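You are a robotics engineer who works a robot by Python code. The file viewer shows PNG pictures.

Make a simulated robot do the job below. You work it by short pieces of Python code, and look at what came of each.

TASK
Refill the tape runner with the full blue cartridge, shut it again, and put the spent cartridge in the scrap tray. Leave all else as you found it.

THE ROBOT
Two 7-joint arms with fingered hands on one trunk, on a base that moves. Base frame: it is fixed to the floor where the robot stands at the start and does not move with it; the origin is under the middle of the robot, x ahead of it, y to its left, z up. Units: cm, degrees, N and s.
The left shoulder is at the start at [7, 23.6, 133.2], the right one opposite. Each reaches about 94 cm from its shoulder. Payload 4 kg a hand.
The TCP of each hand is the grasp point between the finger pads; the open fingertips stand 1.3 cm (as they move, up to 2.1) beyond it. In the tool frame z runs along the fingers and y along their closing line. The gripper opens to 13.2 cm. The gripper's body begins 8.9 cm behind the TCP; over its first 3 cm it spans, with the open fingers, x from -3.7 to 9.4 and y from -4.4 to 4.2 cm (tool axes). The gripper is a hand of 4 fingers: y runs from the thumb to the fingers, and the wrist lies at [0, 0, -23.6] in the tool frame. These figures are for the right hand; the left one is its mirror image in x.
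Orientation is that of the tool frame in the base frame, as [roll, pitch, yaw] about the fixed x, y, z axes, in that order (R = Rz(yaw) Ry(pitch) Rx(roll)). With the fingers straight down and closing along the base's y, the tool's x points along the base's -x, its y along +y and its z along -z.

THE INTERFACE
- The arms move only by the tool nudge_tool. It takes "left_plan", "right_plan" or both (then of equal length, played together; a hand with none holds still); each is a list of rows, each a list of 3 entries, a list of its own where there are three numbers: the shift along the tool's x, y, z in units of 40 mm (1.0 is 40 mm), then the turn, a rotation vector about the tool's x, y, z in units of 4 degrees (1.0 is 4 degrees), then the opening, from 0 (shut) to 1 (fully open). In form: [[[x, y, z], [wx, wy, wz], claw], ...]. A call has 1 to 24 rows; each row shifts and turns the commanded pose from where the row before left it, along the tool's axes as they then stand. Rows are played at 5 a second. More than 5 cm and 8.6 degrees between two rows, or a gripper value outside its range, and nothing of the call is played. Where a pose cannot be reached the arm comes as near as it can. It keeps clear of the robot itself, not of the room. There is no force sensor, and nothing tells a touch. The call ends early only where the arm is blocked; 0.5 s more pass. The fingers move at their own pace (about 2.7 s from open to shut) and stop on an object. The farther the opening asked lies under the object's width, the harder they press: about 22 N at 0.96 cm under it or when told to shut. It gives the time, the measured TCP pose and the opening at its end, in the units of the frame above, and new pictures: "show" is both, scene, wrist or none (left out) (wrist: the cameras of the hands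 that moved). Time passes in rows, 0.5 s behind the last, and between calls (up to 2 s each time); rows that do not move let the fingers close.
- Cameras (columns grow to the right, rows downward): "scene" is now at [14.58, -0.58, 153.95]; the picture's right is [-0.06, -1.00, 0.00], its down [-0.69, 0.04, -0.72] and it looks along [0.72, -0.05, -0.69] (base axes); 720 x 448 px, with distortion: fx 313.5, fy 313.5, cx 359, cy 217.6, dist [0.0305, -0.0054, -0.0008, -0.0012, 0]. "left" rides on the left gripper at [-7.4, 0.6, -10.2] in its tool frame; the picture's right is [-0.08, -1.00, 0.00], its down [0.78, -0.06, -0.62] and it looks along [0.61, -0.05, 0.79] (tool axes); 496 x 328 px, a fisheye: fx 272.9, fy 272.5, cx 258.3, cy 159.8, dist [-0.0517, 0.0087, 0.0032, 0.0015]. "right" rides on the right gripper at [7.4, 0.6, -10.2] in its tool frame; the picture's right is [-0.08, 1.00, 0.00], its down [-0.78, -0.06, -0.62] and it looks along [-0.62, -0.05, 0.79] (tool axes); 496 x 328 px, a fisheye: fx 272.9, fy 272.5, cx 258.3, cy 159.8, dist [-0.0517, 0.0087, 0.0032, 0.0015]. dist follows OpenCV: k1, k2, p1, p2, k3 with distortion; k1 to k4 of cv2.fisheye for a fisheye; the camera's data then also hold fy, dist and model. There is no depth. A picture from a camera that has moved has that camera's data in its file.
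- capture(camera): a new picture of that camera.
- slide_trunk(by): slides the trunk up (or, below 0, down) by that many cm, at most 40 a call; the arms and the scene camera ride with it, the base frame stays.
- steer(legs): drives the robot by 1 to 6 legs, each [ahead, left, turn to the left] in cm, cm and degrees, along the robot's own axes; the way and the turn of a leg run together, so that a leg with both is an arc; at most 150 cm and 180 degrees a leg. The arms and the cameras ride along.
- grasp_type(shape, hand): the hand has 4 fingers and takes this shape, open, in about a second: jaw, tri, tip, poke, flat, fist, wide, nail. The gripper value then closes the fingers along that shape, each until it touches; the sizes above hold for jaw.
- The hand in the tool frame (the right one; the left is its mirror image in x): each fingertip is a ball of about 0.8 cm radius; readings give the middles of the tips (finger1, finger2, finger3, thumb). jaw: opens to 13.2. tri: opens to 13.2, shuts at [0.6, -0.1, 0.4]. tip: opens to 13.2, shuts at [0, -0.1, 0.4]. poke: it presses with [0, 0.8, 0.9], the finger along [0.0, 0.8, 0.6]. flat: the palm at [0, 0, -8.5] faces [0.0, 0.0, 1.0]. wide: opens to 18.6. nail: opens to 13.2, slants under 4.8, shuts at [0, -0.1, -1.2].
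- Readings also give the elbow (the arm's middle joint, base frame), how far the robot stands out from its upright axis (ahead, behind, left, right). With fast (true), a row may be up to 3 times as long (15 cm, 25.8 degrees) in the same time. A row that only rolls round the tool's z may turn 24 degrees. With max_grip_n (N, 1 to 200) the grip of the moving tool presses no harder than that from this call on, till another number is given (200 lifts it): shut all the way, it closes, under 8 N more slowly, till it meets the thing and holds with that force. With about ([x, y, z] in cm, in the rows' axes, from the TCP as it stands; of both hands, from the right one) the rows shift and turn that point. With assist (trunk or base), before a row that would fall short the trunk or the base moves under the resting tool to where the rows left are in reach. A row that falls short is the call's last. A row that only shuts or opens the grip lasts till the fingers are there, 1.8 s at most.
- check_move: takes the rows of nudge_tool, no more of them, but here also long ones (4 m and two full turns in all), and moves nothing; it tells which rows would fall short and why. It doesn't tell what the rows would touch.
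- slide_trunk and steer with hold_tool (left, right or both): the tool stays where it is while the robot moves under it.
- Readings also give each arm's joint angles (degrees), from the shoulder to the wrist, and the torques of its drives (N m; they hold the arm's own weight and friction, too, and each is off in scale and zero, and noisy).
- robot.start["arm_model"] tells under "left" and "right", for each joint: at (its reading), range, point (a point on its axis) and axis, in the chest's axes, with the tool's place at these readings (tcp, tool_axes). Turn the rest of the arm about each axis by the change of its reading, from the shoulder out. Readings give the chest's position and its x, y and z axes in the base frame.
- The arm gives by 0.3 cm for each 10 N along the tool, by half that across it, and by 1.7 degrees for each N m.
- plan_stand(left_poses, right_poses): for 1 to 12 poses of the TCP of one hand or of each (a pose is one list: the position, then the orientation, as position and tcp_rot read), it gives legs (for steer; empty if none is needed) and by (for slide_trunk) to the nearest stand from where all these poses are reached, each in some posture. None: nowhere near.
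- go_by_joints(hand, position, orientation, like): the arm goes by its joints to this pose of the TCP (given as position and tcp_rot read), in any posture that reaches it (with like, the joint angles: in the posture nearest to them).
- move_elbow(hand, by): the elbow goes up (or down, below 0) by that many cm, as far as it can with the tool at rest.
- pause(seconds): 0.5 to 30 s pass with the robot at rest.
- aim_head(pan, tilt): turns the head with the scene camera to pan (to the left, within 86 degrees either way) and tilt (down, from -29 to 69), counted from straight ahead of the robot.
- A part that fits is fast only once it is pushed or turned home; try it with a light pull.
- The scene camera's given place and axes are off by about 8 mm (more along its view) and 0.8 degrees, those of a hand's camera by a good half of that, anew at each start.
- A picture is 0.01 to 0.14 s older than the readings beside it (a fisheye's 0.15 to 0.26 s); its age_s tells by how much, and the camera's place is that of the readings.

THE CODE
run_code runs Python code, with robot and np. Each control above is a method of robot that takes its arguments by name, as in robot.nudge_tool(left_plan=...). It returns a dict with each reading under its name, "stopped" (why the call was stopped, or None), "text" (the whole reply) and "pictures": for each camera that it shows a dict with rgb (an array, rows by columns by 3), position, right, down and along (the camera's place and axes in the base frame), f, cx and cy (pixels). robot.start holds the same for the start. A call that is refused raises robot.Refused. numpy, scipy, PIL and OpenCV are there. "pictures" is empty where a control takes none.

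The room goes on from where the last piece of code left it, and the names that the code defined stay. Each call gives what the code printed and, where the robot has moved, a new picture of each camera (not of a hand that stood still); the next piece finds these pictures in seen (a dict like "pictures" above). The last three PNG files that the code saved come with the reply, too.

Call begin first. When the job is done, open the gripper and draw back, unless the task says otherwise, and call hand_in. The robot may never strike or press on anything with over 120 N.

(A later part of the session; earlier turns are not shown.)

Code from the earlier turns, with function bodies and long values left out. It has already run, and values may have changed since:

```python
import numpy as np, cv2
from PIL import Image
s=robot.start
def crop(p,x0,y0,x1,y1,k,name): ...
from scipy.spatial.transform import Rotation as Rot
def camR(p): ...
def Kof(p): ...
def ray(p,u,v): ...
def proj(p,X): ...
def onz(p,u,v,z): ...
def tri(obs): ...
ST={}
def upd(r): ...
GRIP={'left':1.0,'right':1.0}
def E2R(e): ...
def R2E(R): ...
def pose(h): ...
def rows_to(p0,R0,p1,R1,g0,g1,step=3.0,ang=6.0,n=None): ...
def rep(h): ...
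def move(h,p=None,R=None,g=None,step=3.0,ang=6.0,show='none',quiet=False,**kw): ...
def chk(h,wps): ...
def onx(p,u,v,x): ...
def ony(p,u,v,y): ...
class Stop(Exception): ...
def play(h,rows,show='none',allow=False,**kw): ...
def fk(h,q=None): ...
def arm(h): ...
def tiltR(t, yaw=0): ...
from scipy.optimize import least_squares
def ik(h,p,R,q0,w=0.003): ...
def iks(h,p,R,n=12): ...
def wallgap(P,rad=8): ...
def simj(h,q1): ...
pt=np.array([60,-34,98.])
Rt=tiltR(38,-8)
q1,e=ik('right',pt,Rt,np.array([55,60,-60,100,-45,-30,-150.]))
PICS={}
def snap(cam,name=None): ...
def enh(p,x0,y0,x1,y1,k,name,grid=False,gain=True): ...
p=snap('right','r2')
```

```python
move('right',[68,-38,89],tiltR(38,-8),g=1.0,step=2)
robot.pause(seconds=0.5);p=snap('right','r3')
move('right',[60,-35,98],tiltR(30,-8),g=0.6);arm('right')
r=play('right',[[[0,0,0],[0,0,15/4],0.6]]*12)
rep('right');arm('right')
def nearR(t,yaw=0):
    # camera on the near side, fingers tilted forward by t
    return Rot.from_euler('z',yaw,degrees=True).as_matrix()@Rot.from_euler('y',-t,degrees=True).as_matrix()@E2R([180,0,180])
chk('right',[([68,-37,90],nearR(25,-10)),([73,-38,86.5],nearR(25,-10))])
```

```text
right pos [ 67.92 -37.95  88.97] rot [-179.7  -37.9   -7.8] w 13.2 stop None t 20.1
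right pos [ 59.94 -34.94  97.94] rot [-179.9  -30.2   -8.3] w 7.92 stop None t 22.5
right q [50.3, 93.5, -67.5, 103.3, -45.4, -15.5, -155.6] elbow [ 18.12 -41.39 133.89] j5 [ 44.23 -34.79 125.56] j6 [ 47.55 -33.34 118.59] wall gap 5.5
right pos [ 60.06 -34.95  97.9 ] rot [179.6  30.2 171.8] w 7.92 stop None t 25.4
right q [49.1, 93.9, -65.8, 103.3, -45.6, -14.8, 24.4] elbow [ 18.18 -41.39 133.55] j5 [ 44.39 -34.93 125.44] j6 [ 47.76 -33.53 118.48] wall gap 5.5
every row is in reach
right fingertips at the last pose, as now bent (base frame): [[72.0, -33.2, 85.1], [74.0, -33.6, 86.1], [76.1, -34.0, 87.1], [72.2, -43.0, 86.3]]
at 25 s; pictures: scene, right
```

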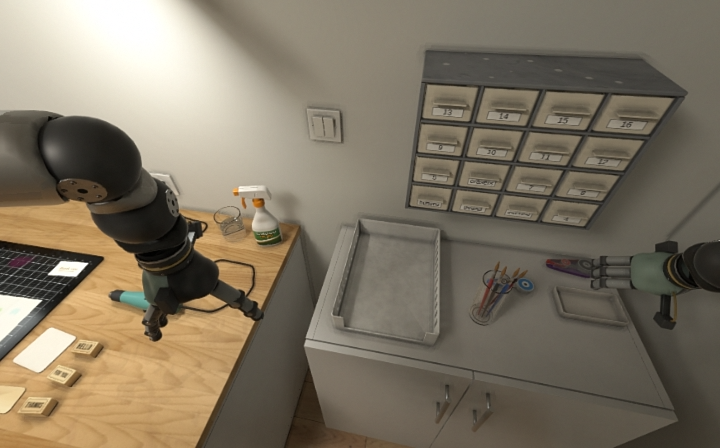

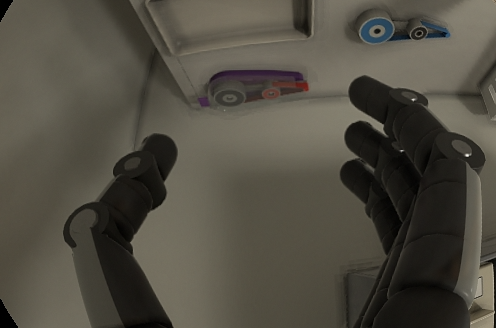

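```python
move('right',[68,-38,90],nearR(35,-10),g=1.0);arm('right')
move('right',[73,-39,86],nearR(38,-10),g=1.0,step=2);arm('right')
robot.pause(seconds=0.5);p=snap('right','r4')
def enhX(p,X,hw,hh,k,name,flip=False):
    u,v=proj(p,X)[0];H,W=p['rgb'].shape[:2]
    x0=int(max(0,u-hw));x1=int(min(W,u+hw));y0=int(max(0,v-hh));y1=int(min(H,v+hh))
    enh(p,x0,y0,x1,y1,k,name,True);print(name,'origin',x0,y0,'k',k)
enhX(p,[77,-38,81],130,70,4,'a.png')
```

```text
right pos [ 67.95 -38.02  90.15] rot [-179.5   34.8  170.1] w 13.1 stop None t 26.6
right q [45.5, 79.3, -67.8, 81.2, -33.6, -15.1, 14.0] elbow [ 24.32 -38.88 127.29] j5 [ 50.2  -36.78 116.32] j6 [ 54.42 -35.57 109.81] wall gap 8.5
right pos [ 73.   -39.02  85.94] rot [179.7  37.8 169.8] w 13.16 stop None t 28.0
right q [45.5, 68.6, -68.3, 64.2, -27.1, -10.7, 6.7] elbow [ 28.11 -35.8  123.04] j5 [ 53.59 -37.14 111.04] j6 [ 58.41 -36.47 104.87] wall gap 11.8
a.png origin 155 24 k 4
at 28 s; pictures: scene, right, a.png
```

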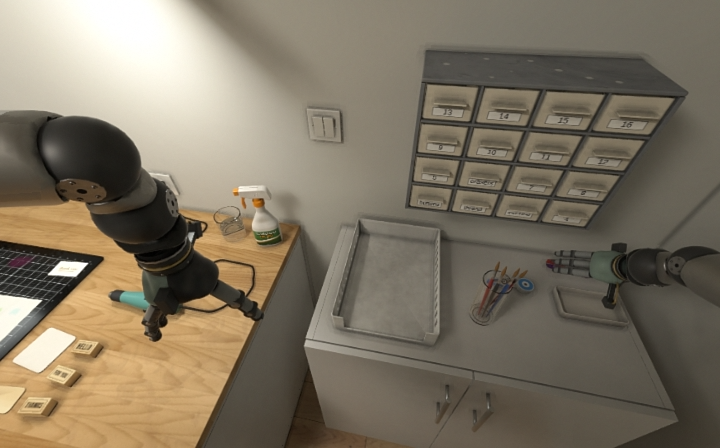

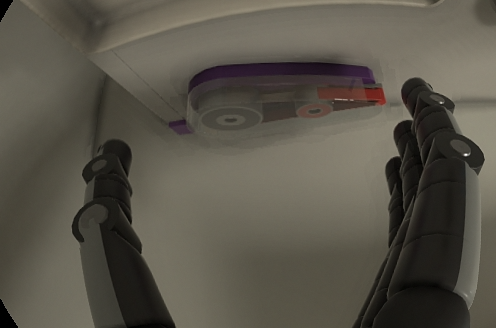

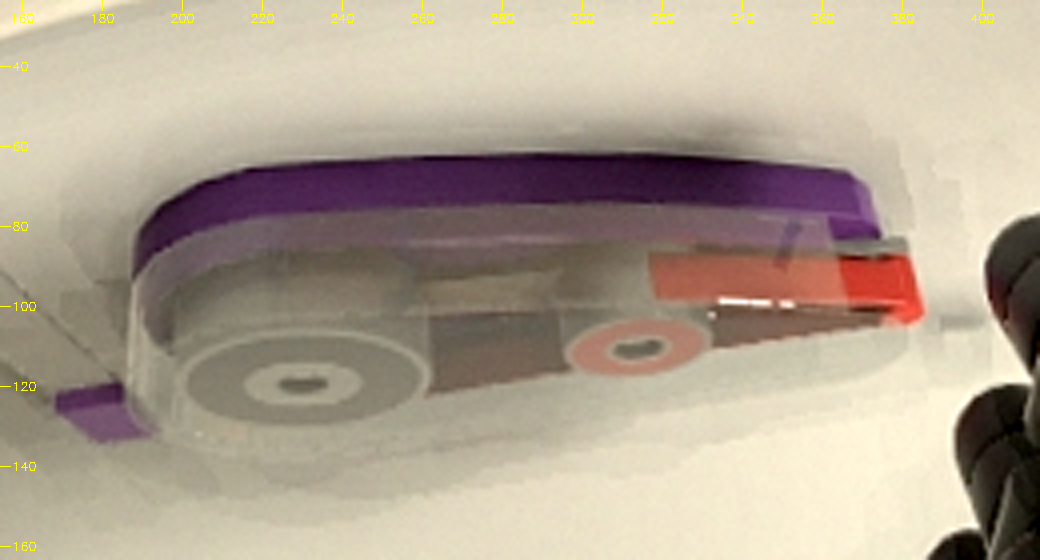

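```python
r2,r3,r4=PICS['r2'],PICS['r3'],PICS['r4']
print('bighub',tri([(r2,312.3,92),(r4,230,119.5)]))
print('smallhub',tri([(r2,227,102.7),(r4,313.7,110.3)]))
print('roller',tri([(r2,162.3,114.5),(r4,380,103)]))
print('tab near outer',tri([(r2,374.3,99.7),(r4,168.3,126)]))
print('tab far outer',tri([(r2,369.3,74.3),(r4,179.5,133.7)]))
print('lug top',tri([(r2,180,129),(r4,350,90)]))
print('corner',tri([(r2,378.5,36),(r4,85,55)]))
a=np.asarray(r4['rgb']).astype('float32')[50:150,160:400][::-1,::-1]
a=np.clip((a-a.min())/(np.percentile(a,99.5)-a.min()),0,1)*255
Image.fromarray(cv2.resize(a,None,fx=5.5,fy=5.5,interpolation=cv2.INTER_CUBIC).clip(0,255).astype('uint8')).save('a.png')
enh(r2,150,80,230,150,12,'b.png',True)
enhX(r3,[77,-38,81],120,60,5,'c.png')
```

```text
bighub (array([ 77.38, -42.11,  82.08]), [0.09, 0.09])
smallhub (array([ 77.8 , -36.41,  82.04]), [0.08, 0.08])
roller (array([ 78.15, -31.66,  81.83]), [0.08, 0.08])
tab near outer (array([ 76.14, -46.29,  82.34]), [0.09, 0.09])
tab far outer (array([ 77.99, -46.44,  82.3 ]), [0.12, 0.12])
lug top (array([ 76.86, -33.3 ,  81.45]), [0.5, 0.5])
corner (array([ 81.12, -57.13,  71.06]), [5.15, 5.15])
c.png origin 121 0 k 5
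at 28 s; pictures: a.png, b.png, c.png
```

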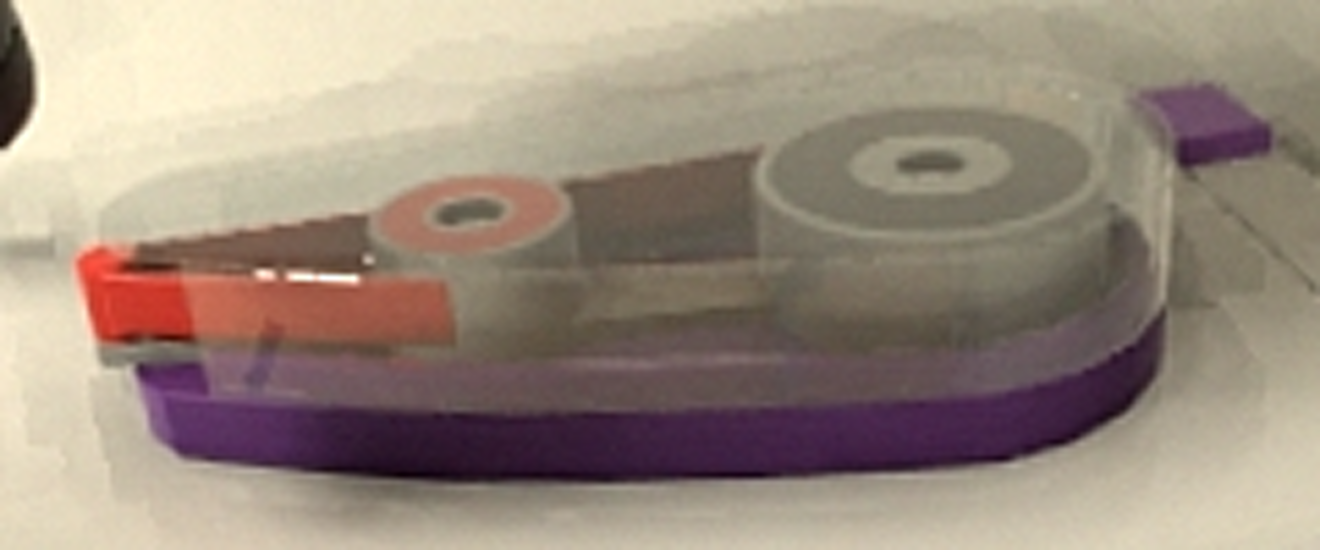

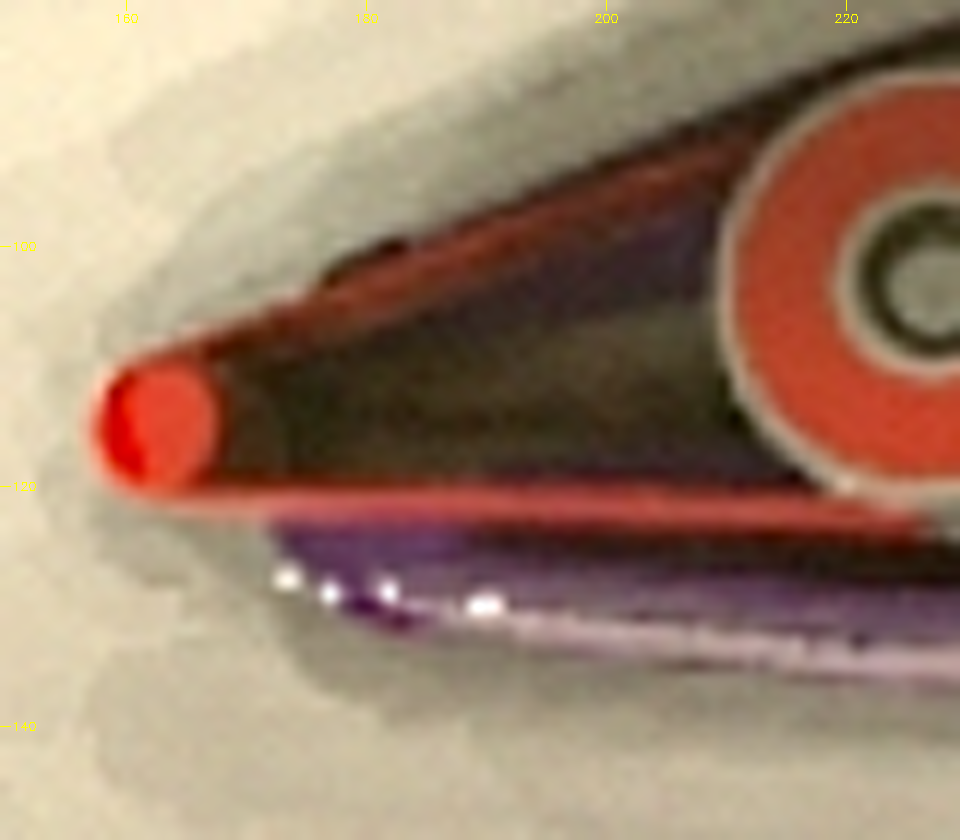

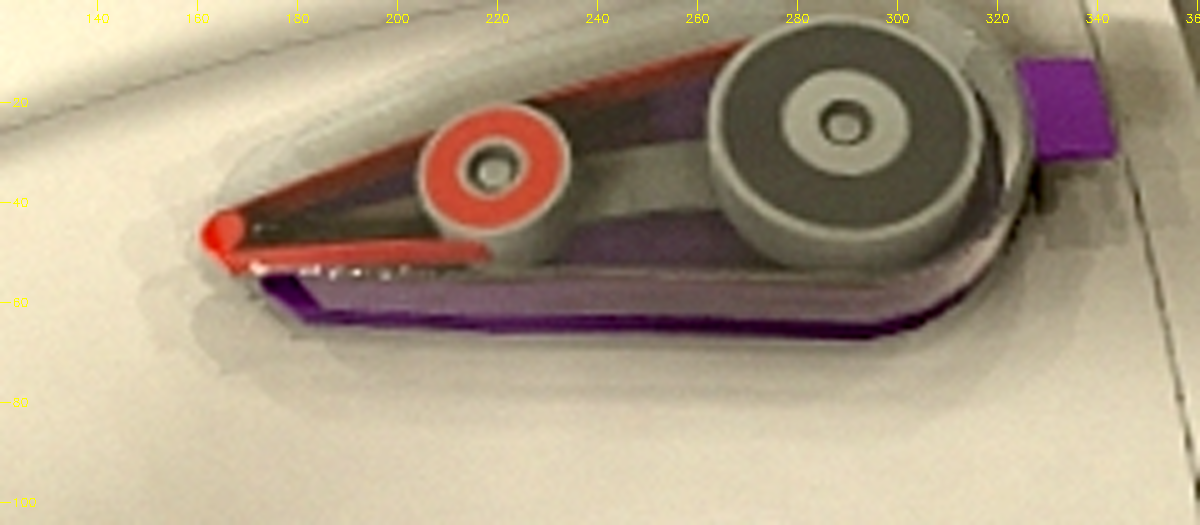

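```python
move('right',[69,-37,94],nearR(25,-10),g=0.6);arm('right')
def base_to(x,y,hd,**kw):
    x0,y0,h0=ST['robot x, y, heading'];dh=hd-h0
    # arc leg: displacement is along the mean heading
    a=np.radians(h0+dh/2);d=np.array([x-x0,y-y0]);loc=np.array([[np.cos(a),np.sin(a)],[-np.sin(a),np.cos(a)]])@d
    r=upd(robot.steer(legs=[[float(loc[0]),float(loc[1]),float(dh)]],**kw));print('base',ST['robot x, y, heading'],ST['stopped']);return r
r=base_to(10,13,0,hold_tool='right');rep('right');arm('right')
r=upd(robot.aim_head(pan=-32,tilt=48))
```

```text
right pos [ 68.99 -37.    93.96] rot [179.9  25.4 169.9] w 8.55 stop None t 29.8
right q [56.0, 73.8, -63.4, 73.2, -56.2, -13.4, 12.7] elbow [ 27.63 -37.22 127.22] j5 [ 55.44 -36.41 122.69] j6 [ 58.65 -35.16 115.63] wall gap 10.4
base [9.99, 13.04, 0.3] None
right pos [ 69.02 -36.66  94.06] rot [-179.8   25.2  169.9] w 7.94 stop None t 32.5
right q [57.8, 72.5, -66.9, 92.8, -58.6, -20.5, 21.5] elbow [ 28.68 -43.13 126.82] j5 [ 55.89 -36.99 122.74] j6 [ 58.55 -34.87 115.66] wall gap 4.5
at 34 s; pictures: scene, right, left
```

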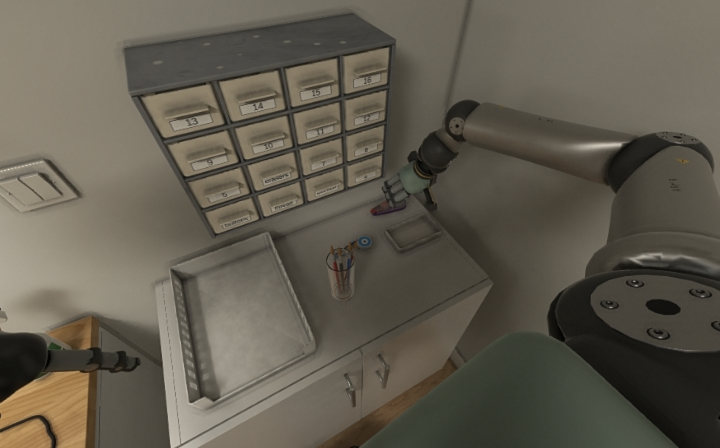

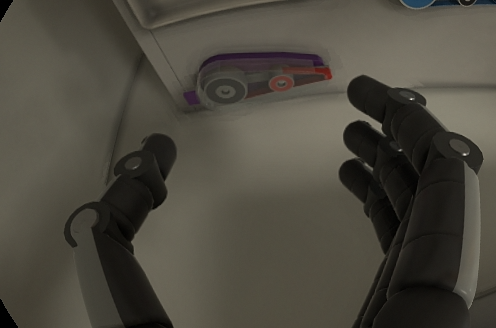

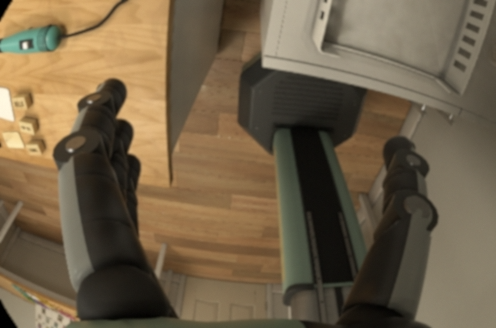

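```python
PICS['r5']=seen['right']
def Rz(a): return Rot.from_euler('z',a,degrees=True).as_matrix()
def Ry(a): return Rot.from_euler('y',a,degrees=True).as_matrix()
def Rx(a): return Rot.from_euler('x',a,degrees=True).as_matrix()
def handR(t,yaw,roll):
    # fingers tilted forward by t toward heading yaw; roll=0: camera near side; roll=-90: camera on the left
    return Rz(yaw)@Ry(-t)@Rz(roll)@E2R([180,0,180])
print(handR(25,-4,-90))
chk('right',[([69,-37,92],handR(25,-4,-90)),([73.5,-37,86.5],handR(25,-4,-90))])
move('right',[69,-37,92],handR(25,-4,-90),g=0.6,ang=8);arm('right')
robot.pause(seconds=0.5);p=snap('right','r6');sc=snap('scene')
enhX(sc,[66,-37,98],70,70,6,'b.png')
enhX(p,[77,-38,81],120,120,4,'a.png')
```

```text
[[ 0.07  0.9   0.42]
 [ 1.   -0.06 -0.03]
 [-0.    0.42 -0.91]]
every row is in reach
right fingertips at the last pose, as now bent (base frame): [[78.1, -35.1, 87.9], [78.0, -37.4, 87.9], [77.8, -39.7, 87.9], [69.1, -36.8, 84.0]]
right pos [ 69.06 -37.11  91.96] rot [154.9  -0.1  86.1] w 7.94 stop None t 37.0
right q [46.7, 71.0, -55.4, 89.1, -57.3, -18.8, 100.0] elbow [ 28.09 -42.81 124.69] j5 [ 55.66 -38.65 120.55] j6 [ 58.58 -36.34 113.63] wall gap 4.8
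b.png origin 347 114 k 6
a.png origin 168 0 k 4
at 38 s; pictures: scene, right, b.png, a.png
```

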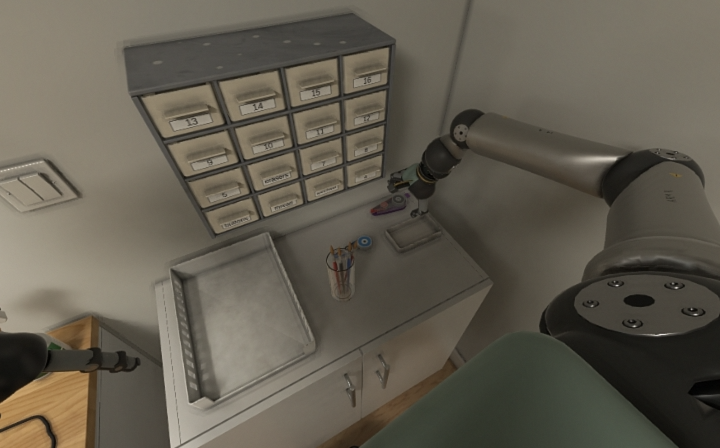

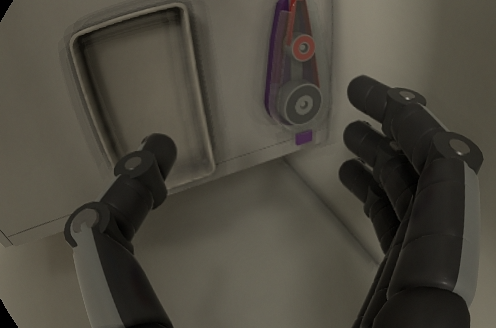

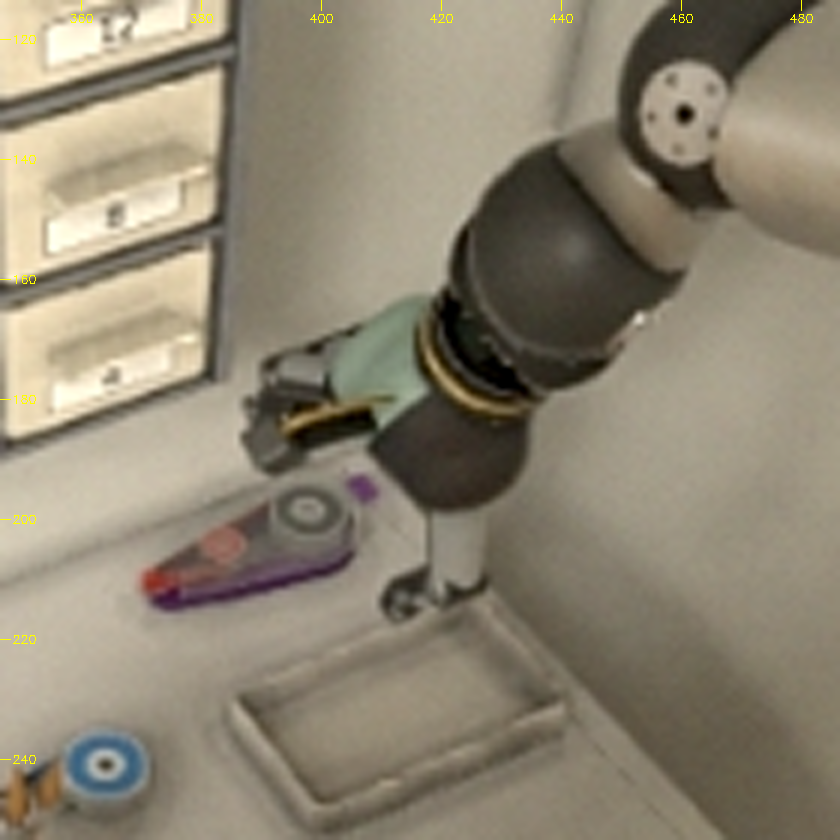

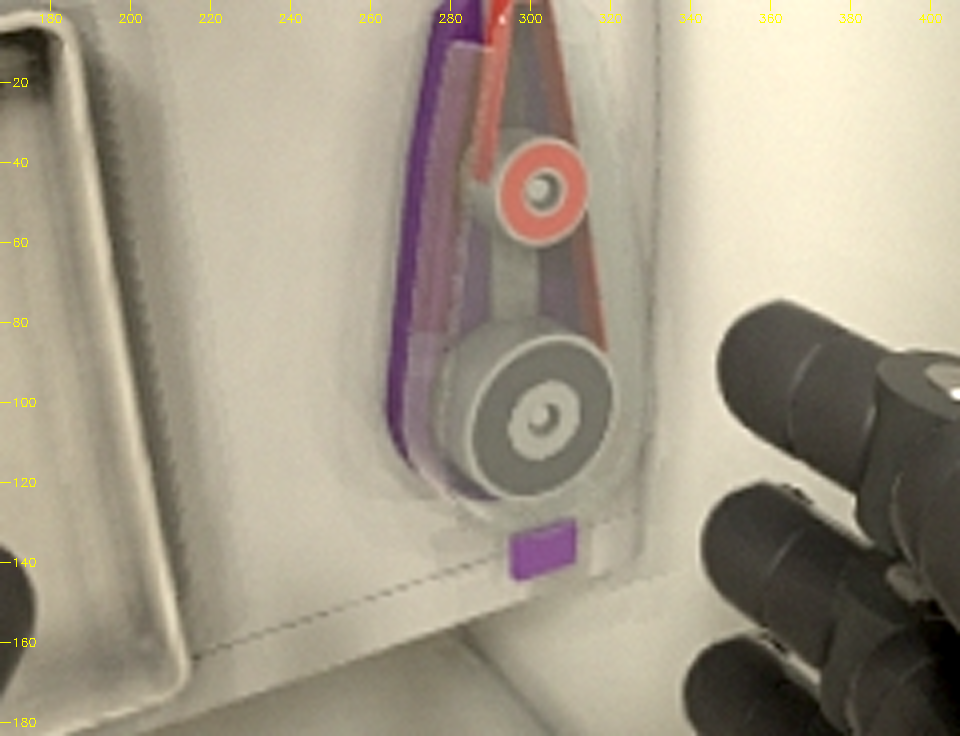

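```python
move('right',[72,-32,87],handR(33,0,-90),g=0.45,step=2);arm('right')
robot.pause(seconds=0.5);p=snap('right','r7');sc=snap('scene')
enhX(sc,[66,-32,95],70,70,6,'b.png')
enhX(p,[77.5,-37,81],70,90,6,'a.png')
r6=PICS['r6']
print('corner',tri([(r2,378.5,36),(r6,327,142)]))
print('hub',tri([(r2,312.3,92),(r4,230,119.5),(r6,303.3,103.3),(r3,289.5,24)]))
print('hub2',tri([(r2,227,102.7),(r4,313.7,110.3),(r6,303,46.7),(r3,219,33)]))
```

```text
right pos [ 71.77 -31.94  87.  ] rot [147.3   0.3  89.9] w 6.02 stop None t 38.8
right q [42.0, 66.7, -60.8, 89.8, -39.1, -23.1, 93.9] elbow [ 28.9  -41.6  121.79] j5 [ 54.93 -34.86 113.32] j6 [ 58.68 -31.81 107.13] wall gap 6.1
b.png origin 331 129 k 6
a.png origin 213 47 k 6
corner (array([ 81.9 , -49.55,  80.04]), [0.09, 0.09])
hub (array([ 77.57, -42.08,  81.97]), [0.23, 0.02, 0.21, 0.1])
hub2 (array([ 77.98, -36.39,  81.97]), [0.19, 0.06, 0.12, 0.14])
at 39 s; pictures: scene, right, b.png, a.png
```

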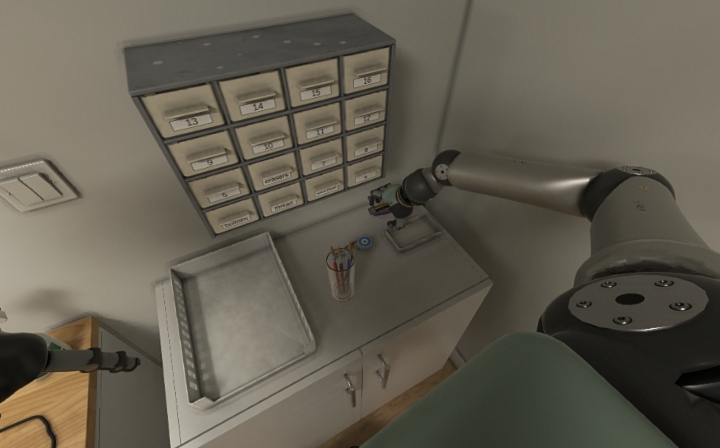

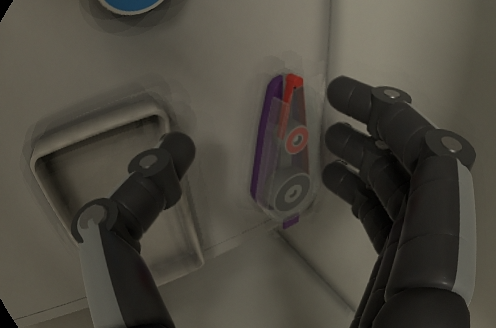

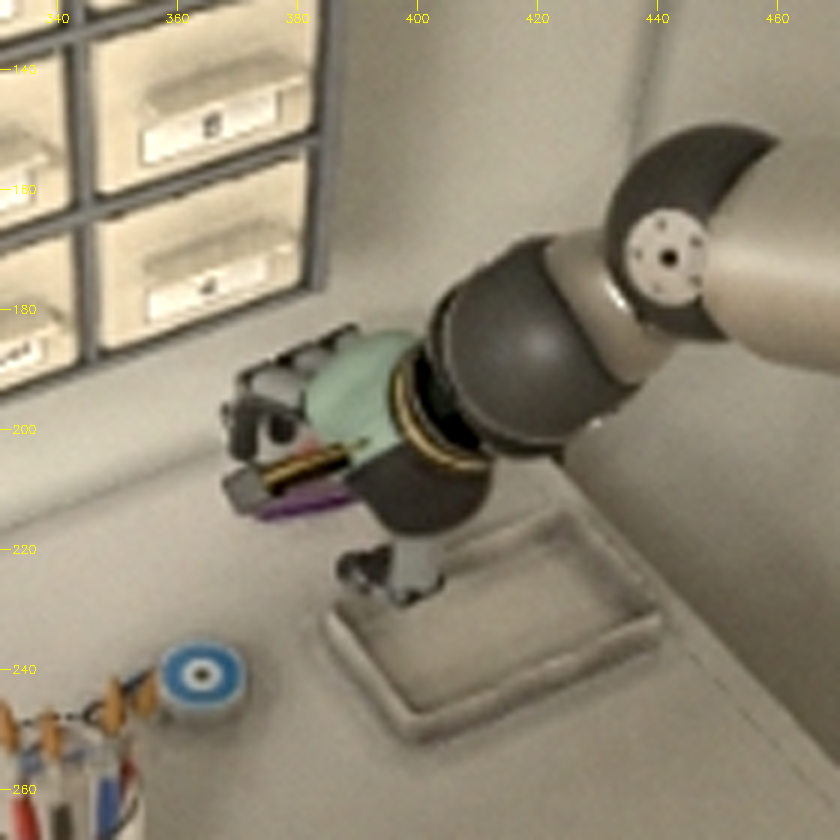

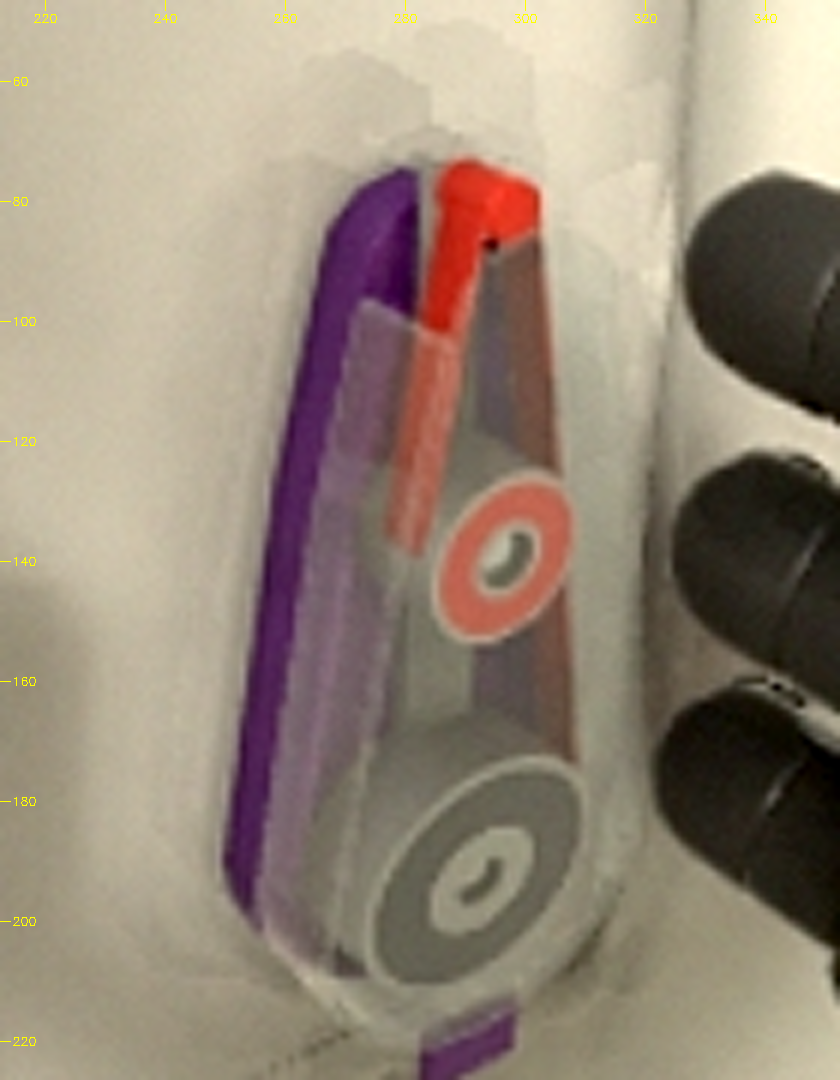

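```python
r7=PICS['r7']
CAMT={'right':(np.array([7.4,0.6,-10.2]),None),'left':(np.array([-7.4,0.6,-10.2]),None)}
# nominal mount from the start readings
def mount(h):
    p=s['pictures'][h];R=E2R(s[h+'_tcp_rot']);t=np.array(s[h+'_position'])
    return R.T@(p['position']-t),R.T@camR(p)
MT={h:mount(h) for h in('left','right')};print(MT['right'])
COR={'right':np.zeros(6),'left':np.zeros(6)}
def corr(p,c):
    q=dict(p);Rc=camR(p);q['position']=np.array(p['position'])+Rc@c[:3]
    R2=Rc@Rot.from_rotvec(np.radians(c[3:])).as_matrix();q['right'],q['down'],q['along']=R2.T;return q
OBS={'H':[('r2',312.25,92),('r3',289.7,23.9),('r4',230,119.75),('r6',303.5,103.5),('r7',292.7,192.5)],
'h':[('r2',227.3,102.7),('r3',219.5,33.1),('r4',314,110.25),('r6',303.25,47.25),('r7',296.7,139.7)],
'tn':[('r2',374.75,99.75),('r3',343.7,30.1),('r4',168.75,126),('r6',296,144.5)],
'tf':[('r2',369.5,74.25),('r3',339.1,11.5),('r4',178.75,133.75),('r6',311.75,139.75)],
'cor':[('r2',378.5,36),('r6',327,142)]}
def BA(OBS,extra=None,h='right'):
    names=list(OBS);X0=[tri([(PICS[n],u,v) for n,u,v in OBS[k]])[0] for k in names]
    def f(z):
        c=z[:6];res=[c[:3]/0.35,c[3:]/0.35]
        for i,k in enumerate(names):
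            for n,u,v in OBS[k]: res.append((proj(corr(PICS[n],c),z[6+3*i:9+3*i])[0]-[u,v])/1.2)
        if extra: res.append(extra(c))
        return np.concatenate(res)
    r=least_squares(f,np.r_[np.zeros(6),np.concatenate(X0)])
    cov=np.linalg.inv(r.jac.T@r.jac);sd=np.sqrt(np.diag(cov))
    print('cam',r.x[:6],'sd',sd[:6],'rms',np.sqrt(np.mean(r.fun[6:]**2))*1.2)
    for i,k in enumerate(names): print(k,r.x[6+3*i:9+3*i],sd[6+3*i:9+3*i])
    return r.x[:6]
COR['right']=BA(OBS)
def toolcam(h,c=None):
    p=dict(s['pictures'][h]);t,R=MT[h];p['position']=t;p['right'],p['down'],p['along']=R.T
    return corr(p,COR[h] if c is None else c)
def overlay_tips(p,h,tips,name,k=3):
    a=np.asarray(p['rgb']).astype('float32');a=(np.clip(a/np.percentile(a,99),0,1)**0.7*255).astype('uint8')
    a=cv2.resize(a,None,fx=k,fy=k,interpolation=cv2.INTER_CUBIC);tc=toolcam(h)
    for t in tips:
        t=np.array(t);d=t-tc['position'];d/=np.linalg.norm(d);e1=np.cross(d,[0,0,1.]);e1/=np.linalg.norm(e1);e2=np.cross(d,e1)
        c=[t+0.8*(e1*np.cos(x)+e2*np.sin(x)) for x in np.linspace(0,2*np.pi,30)]
        uv=(proj(tc,c)+0.5)*k;cv2.polylines(a,[uv.astype('int32')],True,(0,255,0),1)
    Image.fromarray(a).save(name)
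print(ST['right_fingertips'])
overlay_tips(r7,'right',ST['right_fingertips'],'a.png')
tc=toolcam('right')
for uv in [(148,162),(93,214)]: print('thumb joint',onx(tc,*uv,1.0))
for uv in [(391,93),(452,143)]: print('finger joint',onx(tc,*uv,3.3))
```

```text
(array([  7.37,   0.45, -10.05]), array([[-0.08, -0.79, -0.61],
       [ 1.  , -0.06, -0.04],
       [-0.  , -0.62,  0.79]]))
cam [-0.03  0.08  0.56 -0.04 -0.19  0.17] sd [0.1  0.18 0.21 0.26 0.3  0.27] rms 0.462594910569733
H [ 77.09 -41.89  82.42] [0.17 0.07 0.23]
h [ 77.5  -36.52  82.42] [0.17 0.05 0.22]
tn [ 75.88 -45.86  82.62] [0.17 0.11 0.23]
tf [ 77.66 -46.06  82.57] [0.18 0.11 0.24]
cor [ 81.15 -48.79  80.77] [0.36 0.38 0.61]
[[2.35, 3.67, 0.49], [-0.02, 3.6, 0.5], [-2.31, 3.62, 0.42], [0.04, -3.98, 0.4]]
thumb joint [ 1.   -4.49 -1.68]
thumb joint [ 1.   -5.92 -4.48]
finger joint [ 3.3   4.71 -1.69]
finger joint [ 3.3   5.35 -4.78]
at 39 s; pictures: a.png
```

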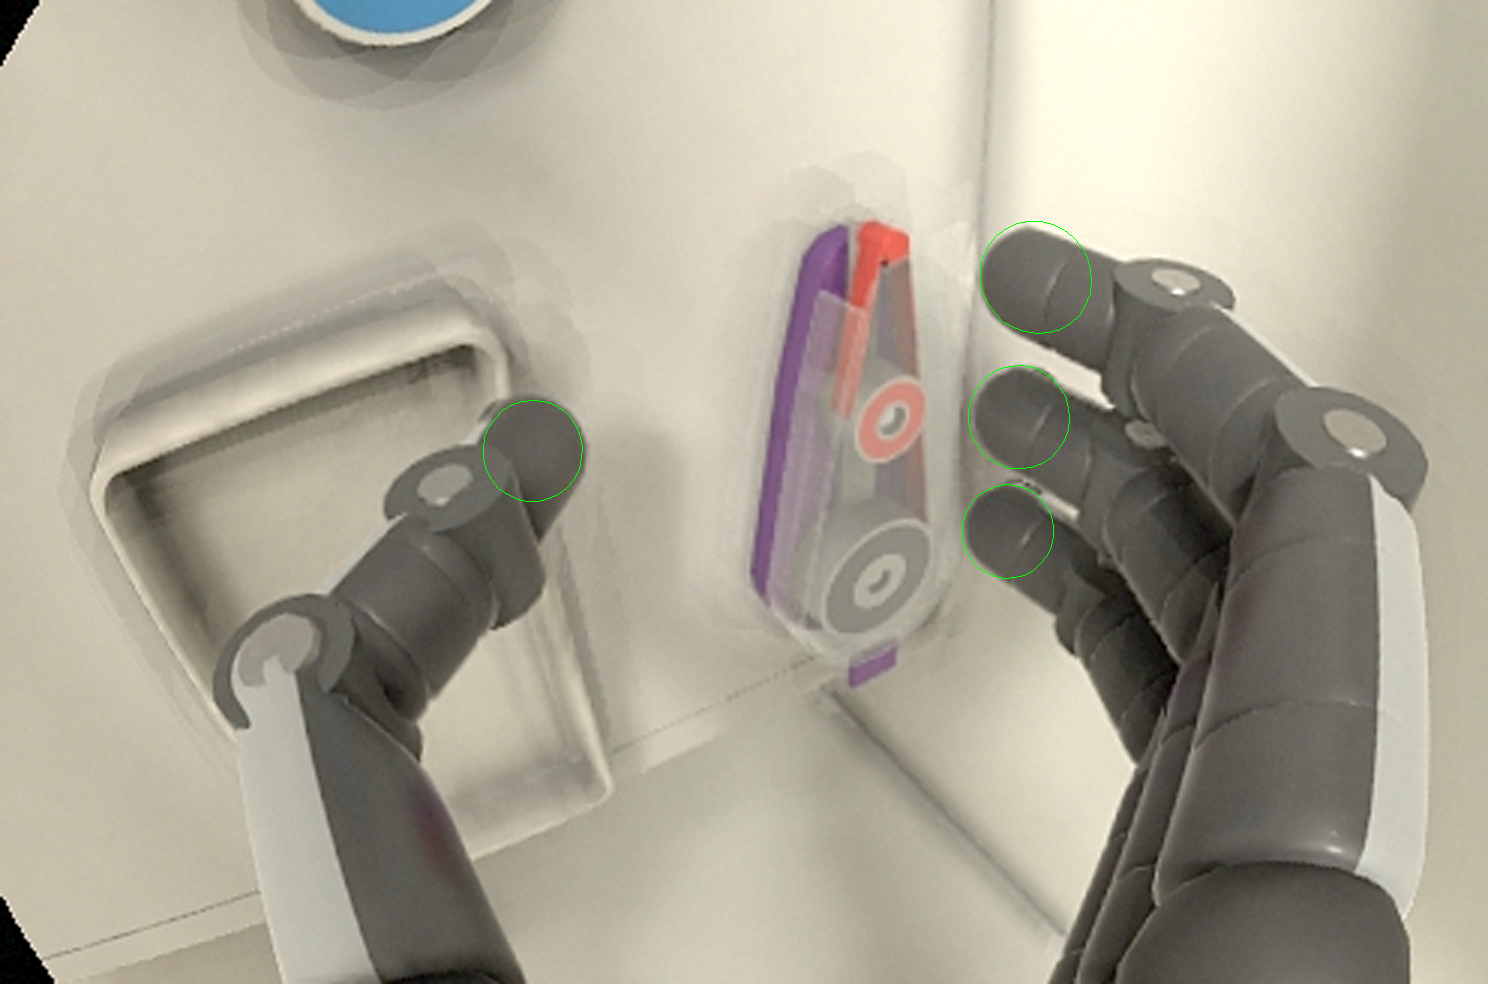

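```python
def C(p,h='right'): return corr(p,COR[h])
def ortho(p,z,cx,cy,hw,hh,ppc,name=None,grid=1,gain=True):
    # top-down map: up = +x, right = -y
    W=int(2*hw*ppc);H=int(2*hh*ppc)
    yy=cy+hw-(np.arange(W)+0.5)/ppc;xx=cx+hh-(np.arange(H)+0.5)/ppc
    X,Y=np.meshgrid(xx,yy,indexing='ij');P=np.c_[X.ravel(),Y.ravel(),np.full(X.size,z)]
    uv=proj(p,P).astype('float32')
    a=cv2.remap(np.asarray(p['rgb']).astype('float32'),uv[:,0].reshape(H,W),uv[:,1].reshape(H,W),cv2.INTER_CUBIC)
    if gain: a=np.clip(a/np.percentile(a,99.5),0,1)**0.85*255
    a=np.ascontiguousarray(a.clip(0,255).astype('uint8'))
    if grid:
        for x in np.arange(np.ceil(cx-hh),cx+hh,grid):
            r=int((cx+hh-x)*ppc);cv2.line(a,(0,r),(8,r),(0,0,255),1);cv2.putText(a,'%g'%x,(10,r+4),0,0.4,(0,0,255),1)
            for y in np.arange(np.ceil(cy-hw),cy+hw,grid): cv2.circle(a,(int((cy+hw-y)*ppc),r),1,(0,160,255),-1)
        for y in np.arange(np.ceil(cy-hw),cy+hw,grid):
            c=int((cy+hw-y)*ppc);cv2.line(a,(c,0),(c,8),(0,0,255),1);cv2.putText(a,'%g'%y,(c-14,20),0,0.4,(0,0,255),1)
    if name: Image.fromarray(a).save(name)
    return a
print('tray FL',tri([(C(r7),165,117),(C(r6),183,6),(C(r2),180,251)]))
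print('tray FR',tri([(C(r7),202.5,264.5),(C(r6),212.5,169)]))
print('tray NL',tri([(C(r7),32,160),(C(r6),72,38),(C(PICS['r1']),229,152)]))
print('skirt bottom front',tri([(C(r7),213+362/6-.5,47+299/6-.5),(C(r6),168+448/4-.5,42/4-.5),(C(r4),155+829/4-.5,24+213/4-.5)]))
ortho(C(r2),82.4,75,-38,13,9,40,'a.png');ortho(C(r2),80.2,75,-38,13,9,40,'b.png')
ortho(C(PICS['r1']),82.0,63,-29,22,14,24,'c.png',grid=2)
```

```text
tray FL (array([ 68.71, -31.19,  82.48]), [0.09, 0.17, 0.14])
tray FR (array([ 67.57, -44.7 ,  82.66]), [0.01, 0.01])
tray NL (array([ 60.97, -30.28,  82.41]), [0.05, 0.02, 0.07])
skirt bottom front (array([ 76.57, -33.21,  80.9 ]), [0.09, 0.03, 0.07])
at 39 s; pictures: a.png, b.png, c.png
```

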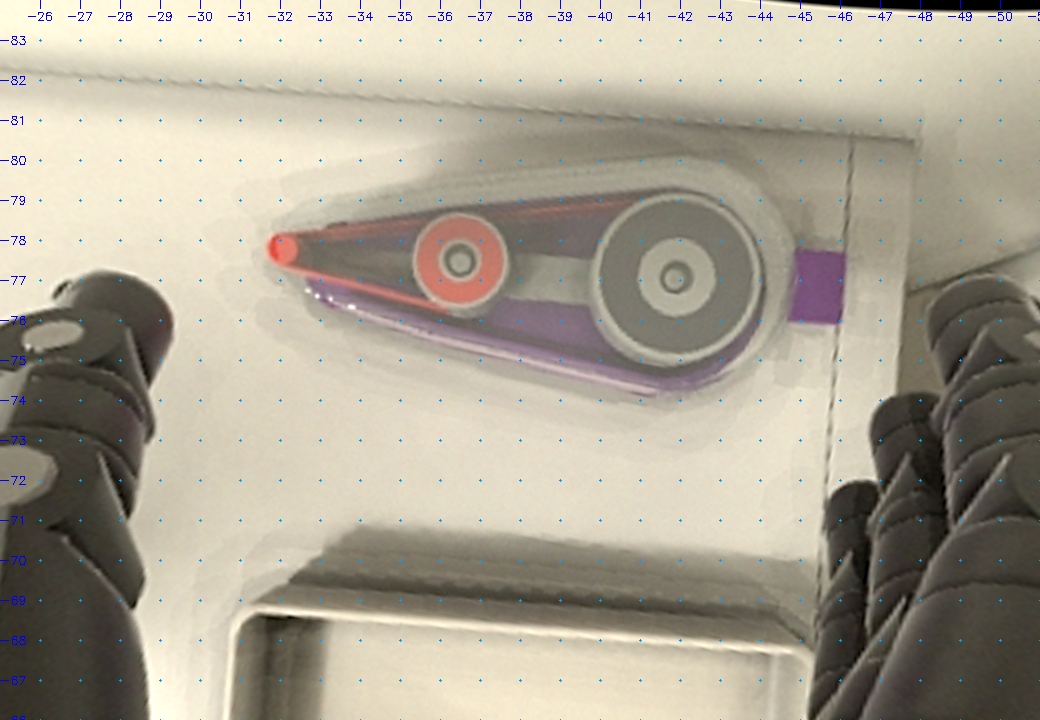

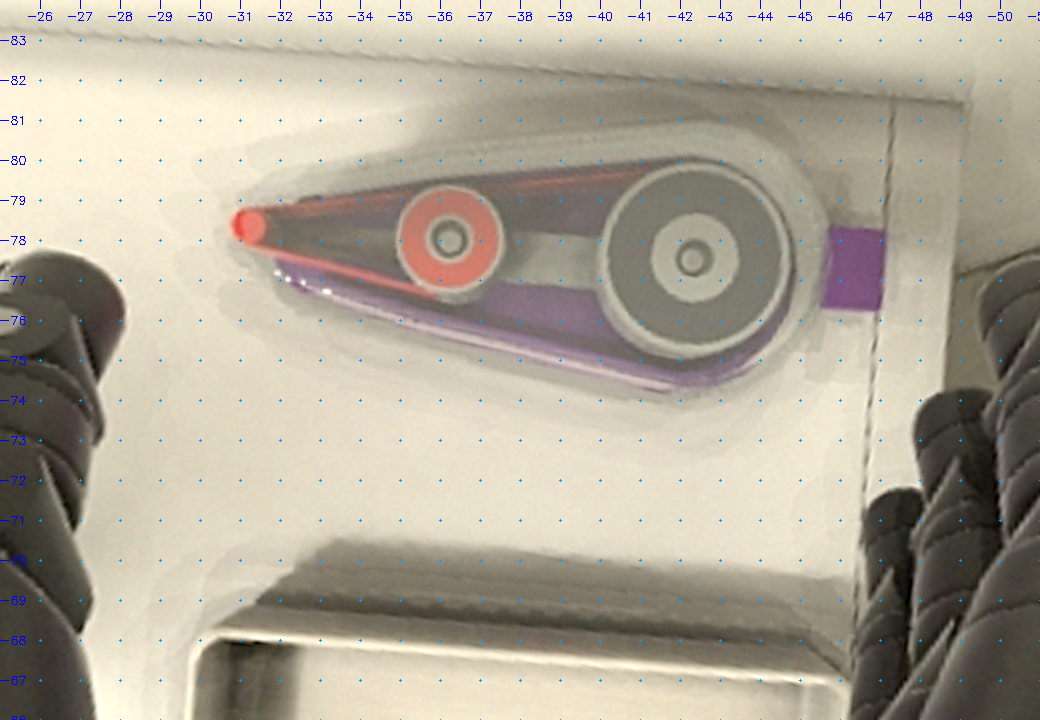

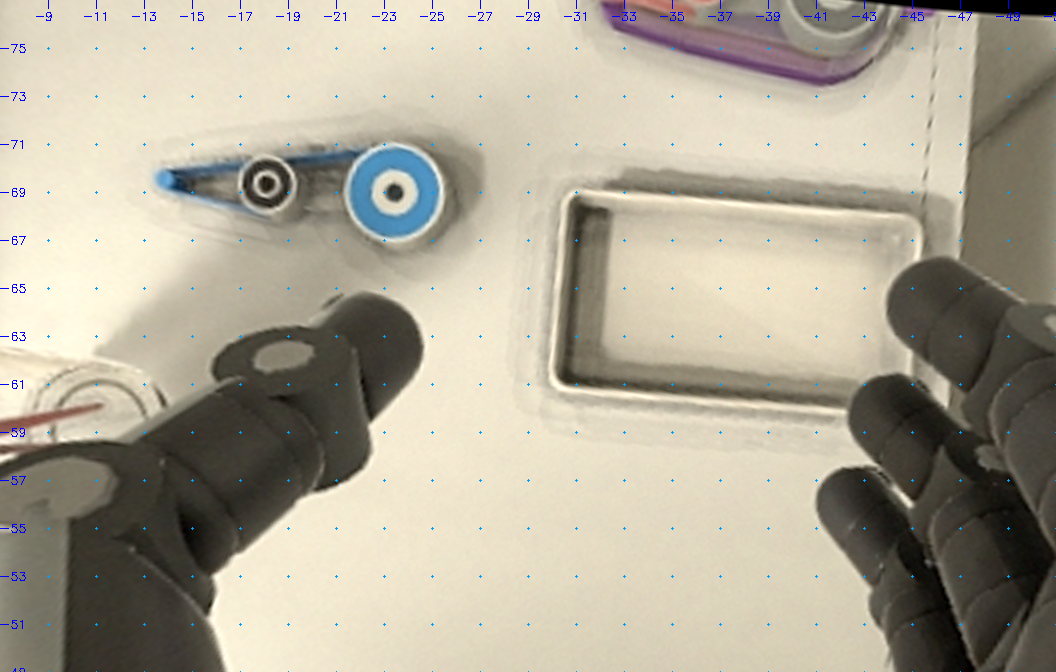

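```python
move('right',[68,-37,92],handR(25,-4,-90),g=0.45)
move('right',[68,-38,92],handR(20,-4,0),g=0.45,ang=8);arm('right')
for sh in ['tri','nail','poke','tip']:
    r=upd(robot.grasp_type(shape=sh,hand='right'));GRIP['right']=1.0
    print(sh,ST['right_gripper_width'],ST['right_fingertips'])
    if sh!='poke':
        play('right',[[[0,0,0],[0,0,0],0.33]]*2+[[[0,0,0],[0,0,0],0.33]]*3)
        print('   ',ST['right_gripper_width'],ST['right_fingertips'])
    p=snap('right','sh_'+sh)
Image.fromarray(np.vstack([np.hstack([PICS['sh_tri']['rgb'],PICS['sh_nail']['rgb']]),np.hstack([PICS['sh_poke']['rgb'],PICS['sh_tip']['rgb']])]).astype('uint8')).save('a.png')
```

```text
right pos [ 68.01 -37.07  91.88] rot [154.5  -0.3  86. ] w 6.02 stop None t 40.3
right pos [ 67.97 -38.07  92.09] rot [179.7  19.7 176.1] w 6.02 stop None t 43.0
right q [58.5, 70.4, -67.4, 84.7, -62.0, -13.8, 11.5] elbow [ 29.64 -42.6  126.34] j5 [ 57.29 -39.38 121.87] j6 [ 59.64 -37.66 114.57] wall gap 5.1
tri 12.66 [[2.32, 7.32, 0.62], [0.01, 7.34, 0.59], [-2.28, 9.65, -0.69], [-0.13, -7.05, 0.51]]
    4.46 [[2.35, 2.85, 0.48], [-0.01, 2.87, 0.52], [-2.24, 10.38, -1.3], [-0.04, -3.21, 0.33]]
nail 13.13 [[2.29, 9.92, -0.94], [-0.01, 7.27, 0.54], [-2.24, 10.38, -1.3], [-0.03, -7.15, 0.51]]
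    4.29 [[2.28, 10.34, -1.24], [0.02, 3.02, -1.1], [-2.24, 10.38, -1.3], [-0.04, -3.22, -1.22]]
poke 0.0 [[2.25, 0.84, -2.88], [-0.07, 1.09, -3.08], [-2.31, 0.88, -3.2], [0.01, 0.29, 0.5]]
tip 13.06 [[2.29, 9.65, -0.72], [0.05, 7.12, 0.57], [-2.28, 9.7, -0.8], [-0.06, -7.13, 0.6]]
    4.31 [[2.3, 10.2, -1.1], [0.0, 2.93, 0.47], [-2.31, 9.74, -0.97], [0.01, -3.21, 0.37]]
at 57 s; pictures: scene, right, a.png
```

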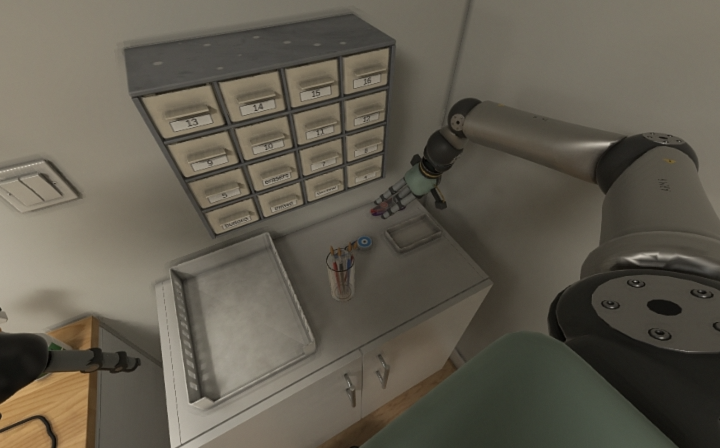

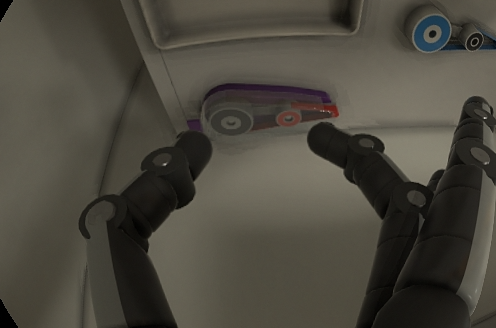

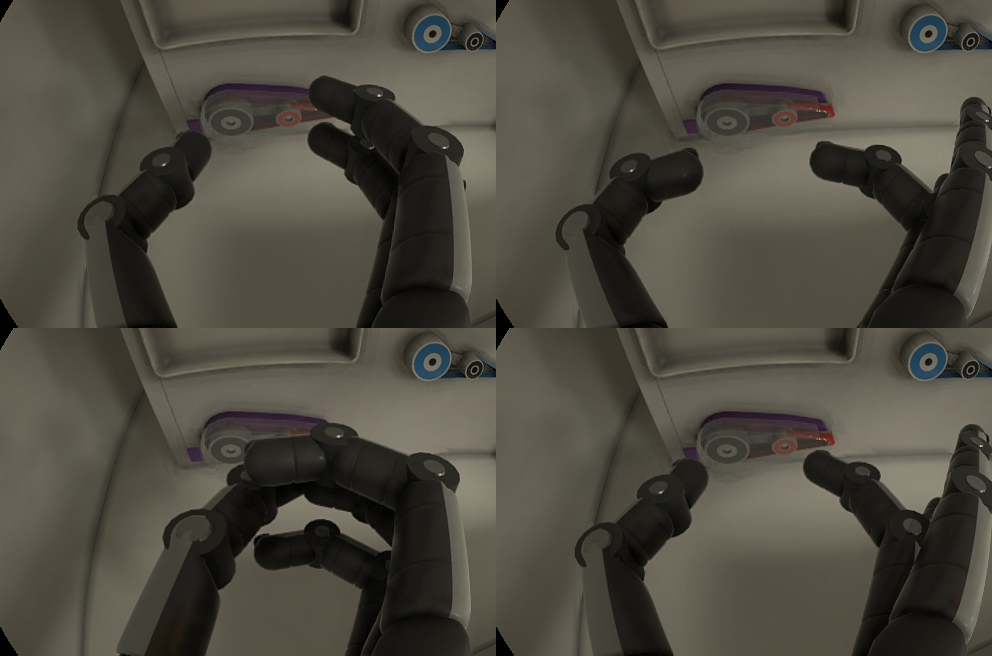

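```python
def tips(h):
    p,R=pose(h);return np.array(ST[h+'_fingertips'])@R.T+p
def rel(h,d=(0,0,0),w=(0,0,0),n=1,g=None,hold=0,**kw):
    # d: base-frame shift in cm; w: base-frame rotation vector in degrees
    p,R=pose(h);g=GRIP[h] if g is None else g
    R1=Rot.from_rotvec(np.radians(w)).as_matrix()@R
    rows=rows_to(p,R,p+np.array(d,float),R1,g,g,n=n)+[[[0,0,0],[0,0,0],g]]*hold
    return play(h,rows,**kw)
def goto(h,p,R,g=None,step=2.0,ang=6,tol=0.08,**kw):
    move(h,p,R,g,step=step,ang=ang,quiet=True,**kw)
    for i in range(2):
        upd(robot.pause(seconds=0.5))
        p0,R0=pose(h);R1=np.array(R)
        e=np.array(p)-p0;w=np.degrees(Rot.from_matrix(R1@R0.T).as_rotvec())
        if np.linalg.norm(e)<tol*2 and np.linalg.norm(w)<0.5: break
        if np.linalg.norm(e)>1.5 or np.linalg.norm(w)>4: print('far off',e,w);break
        rel(h,e,w)
    rep(h)
def snap(cam,name=None):
    r=upd(robot.capture(camera=cam));p=dict(r['pictures'][cam])
    if cam!='scene': p['tcp']=pose(cam);p['tips']=ST[cam+'_fingertips']
    if name: PICS[name]=p
    return p
Rd=handR(22,-4.3,0)
goto('right',[77.15,-39.3,85.2],Rd);arm('right');print(tips('right'))
p=snap('right','d0');enhX(C(p),[77.3,-39,82.5],160,90,3,'a.png')
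print('cam in tool',p['tcp'][1].T@(p['position']-p['tcp'][0]))
```

```text
right pos [ 77.15 -39.19  85.21] rot [179.8  22.1 175.7] w 4.31 stop None t 60.3
right q [59.9, 52.4, -70.3, 53.3, -52.5, -10.6, -3.7] elbow [ 37.73 -36.49 121.89] j5 [ 64.67 -39.87 114.32] j6 [ 67.79 -38.64 107.21] wall gap 11.8
[[ 75.36 -28.83  85.4 ]
 [ 77.54 -36.28  84.78]
 [ 79.73 -29.55  86.89]
 [ 77.04 -42.4   84.85]]
a.png origin 104 13 k 3
cam in tool [  7.38   0.47 -10.11]
at 60 s; pictures: scene, right, a.png
```

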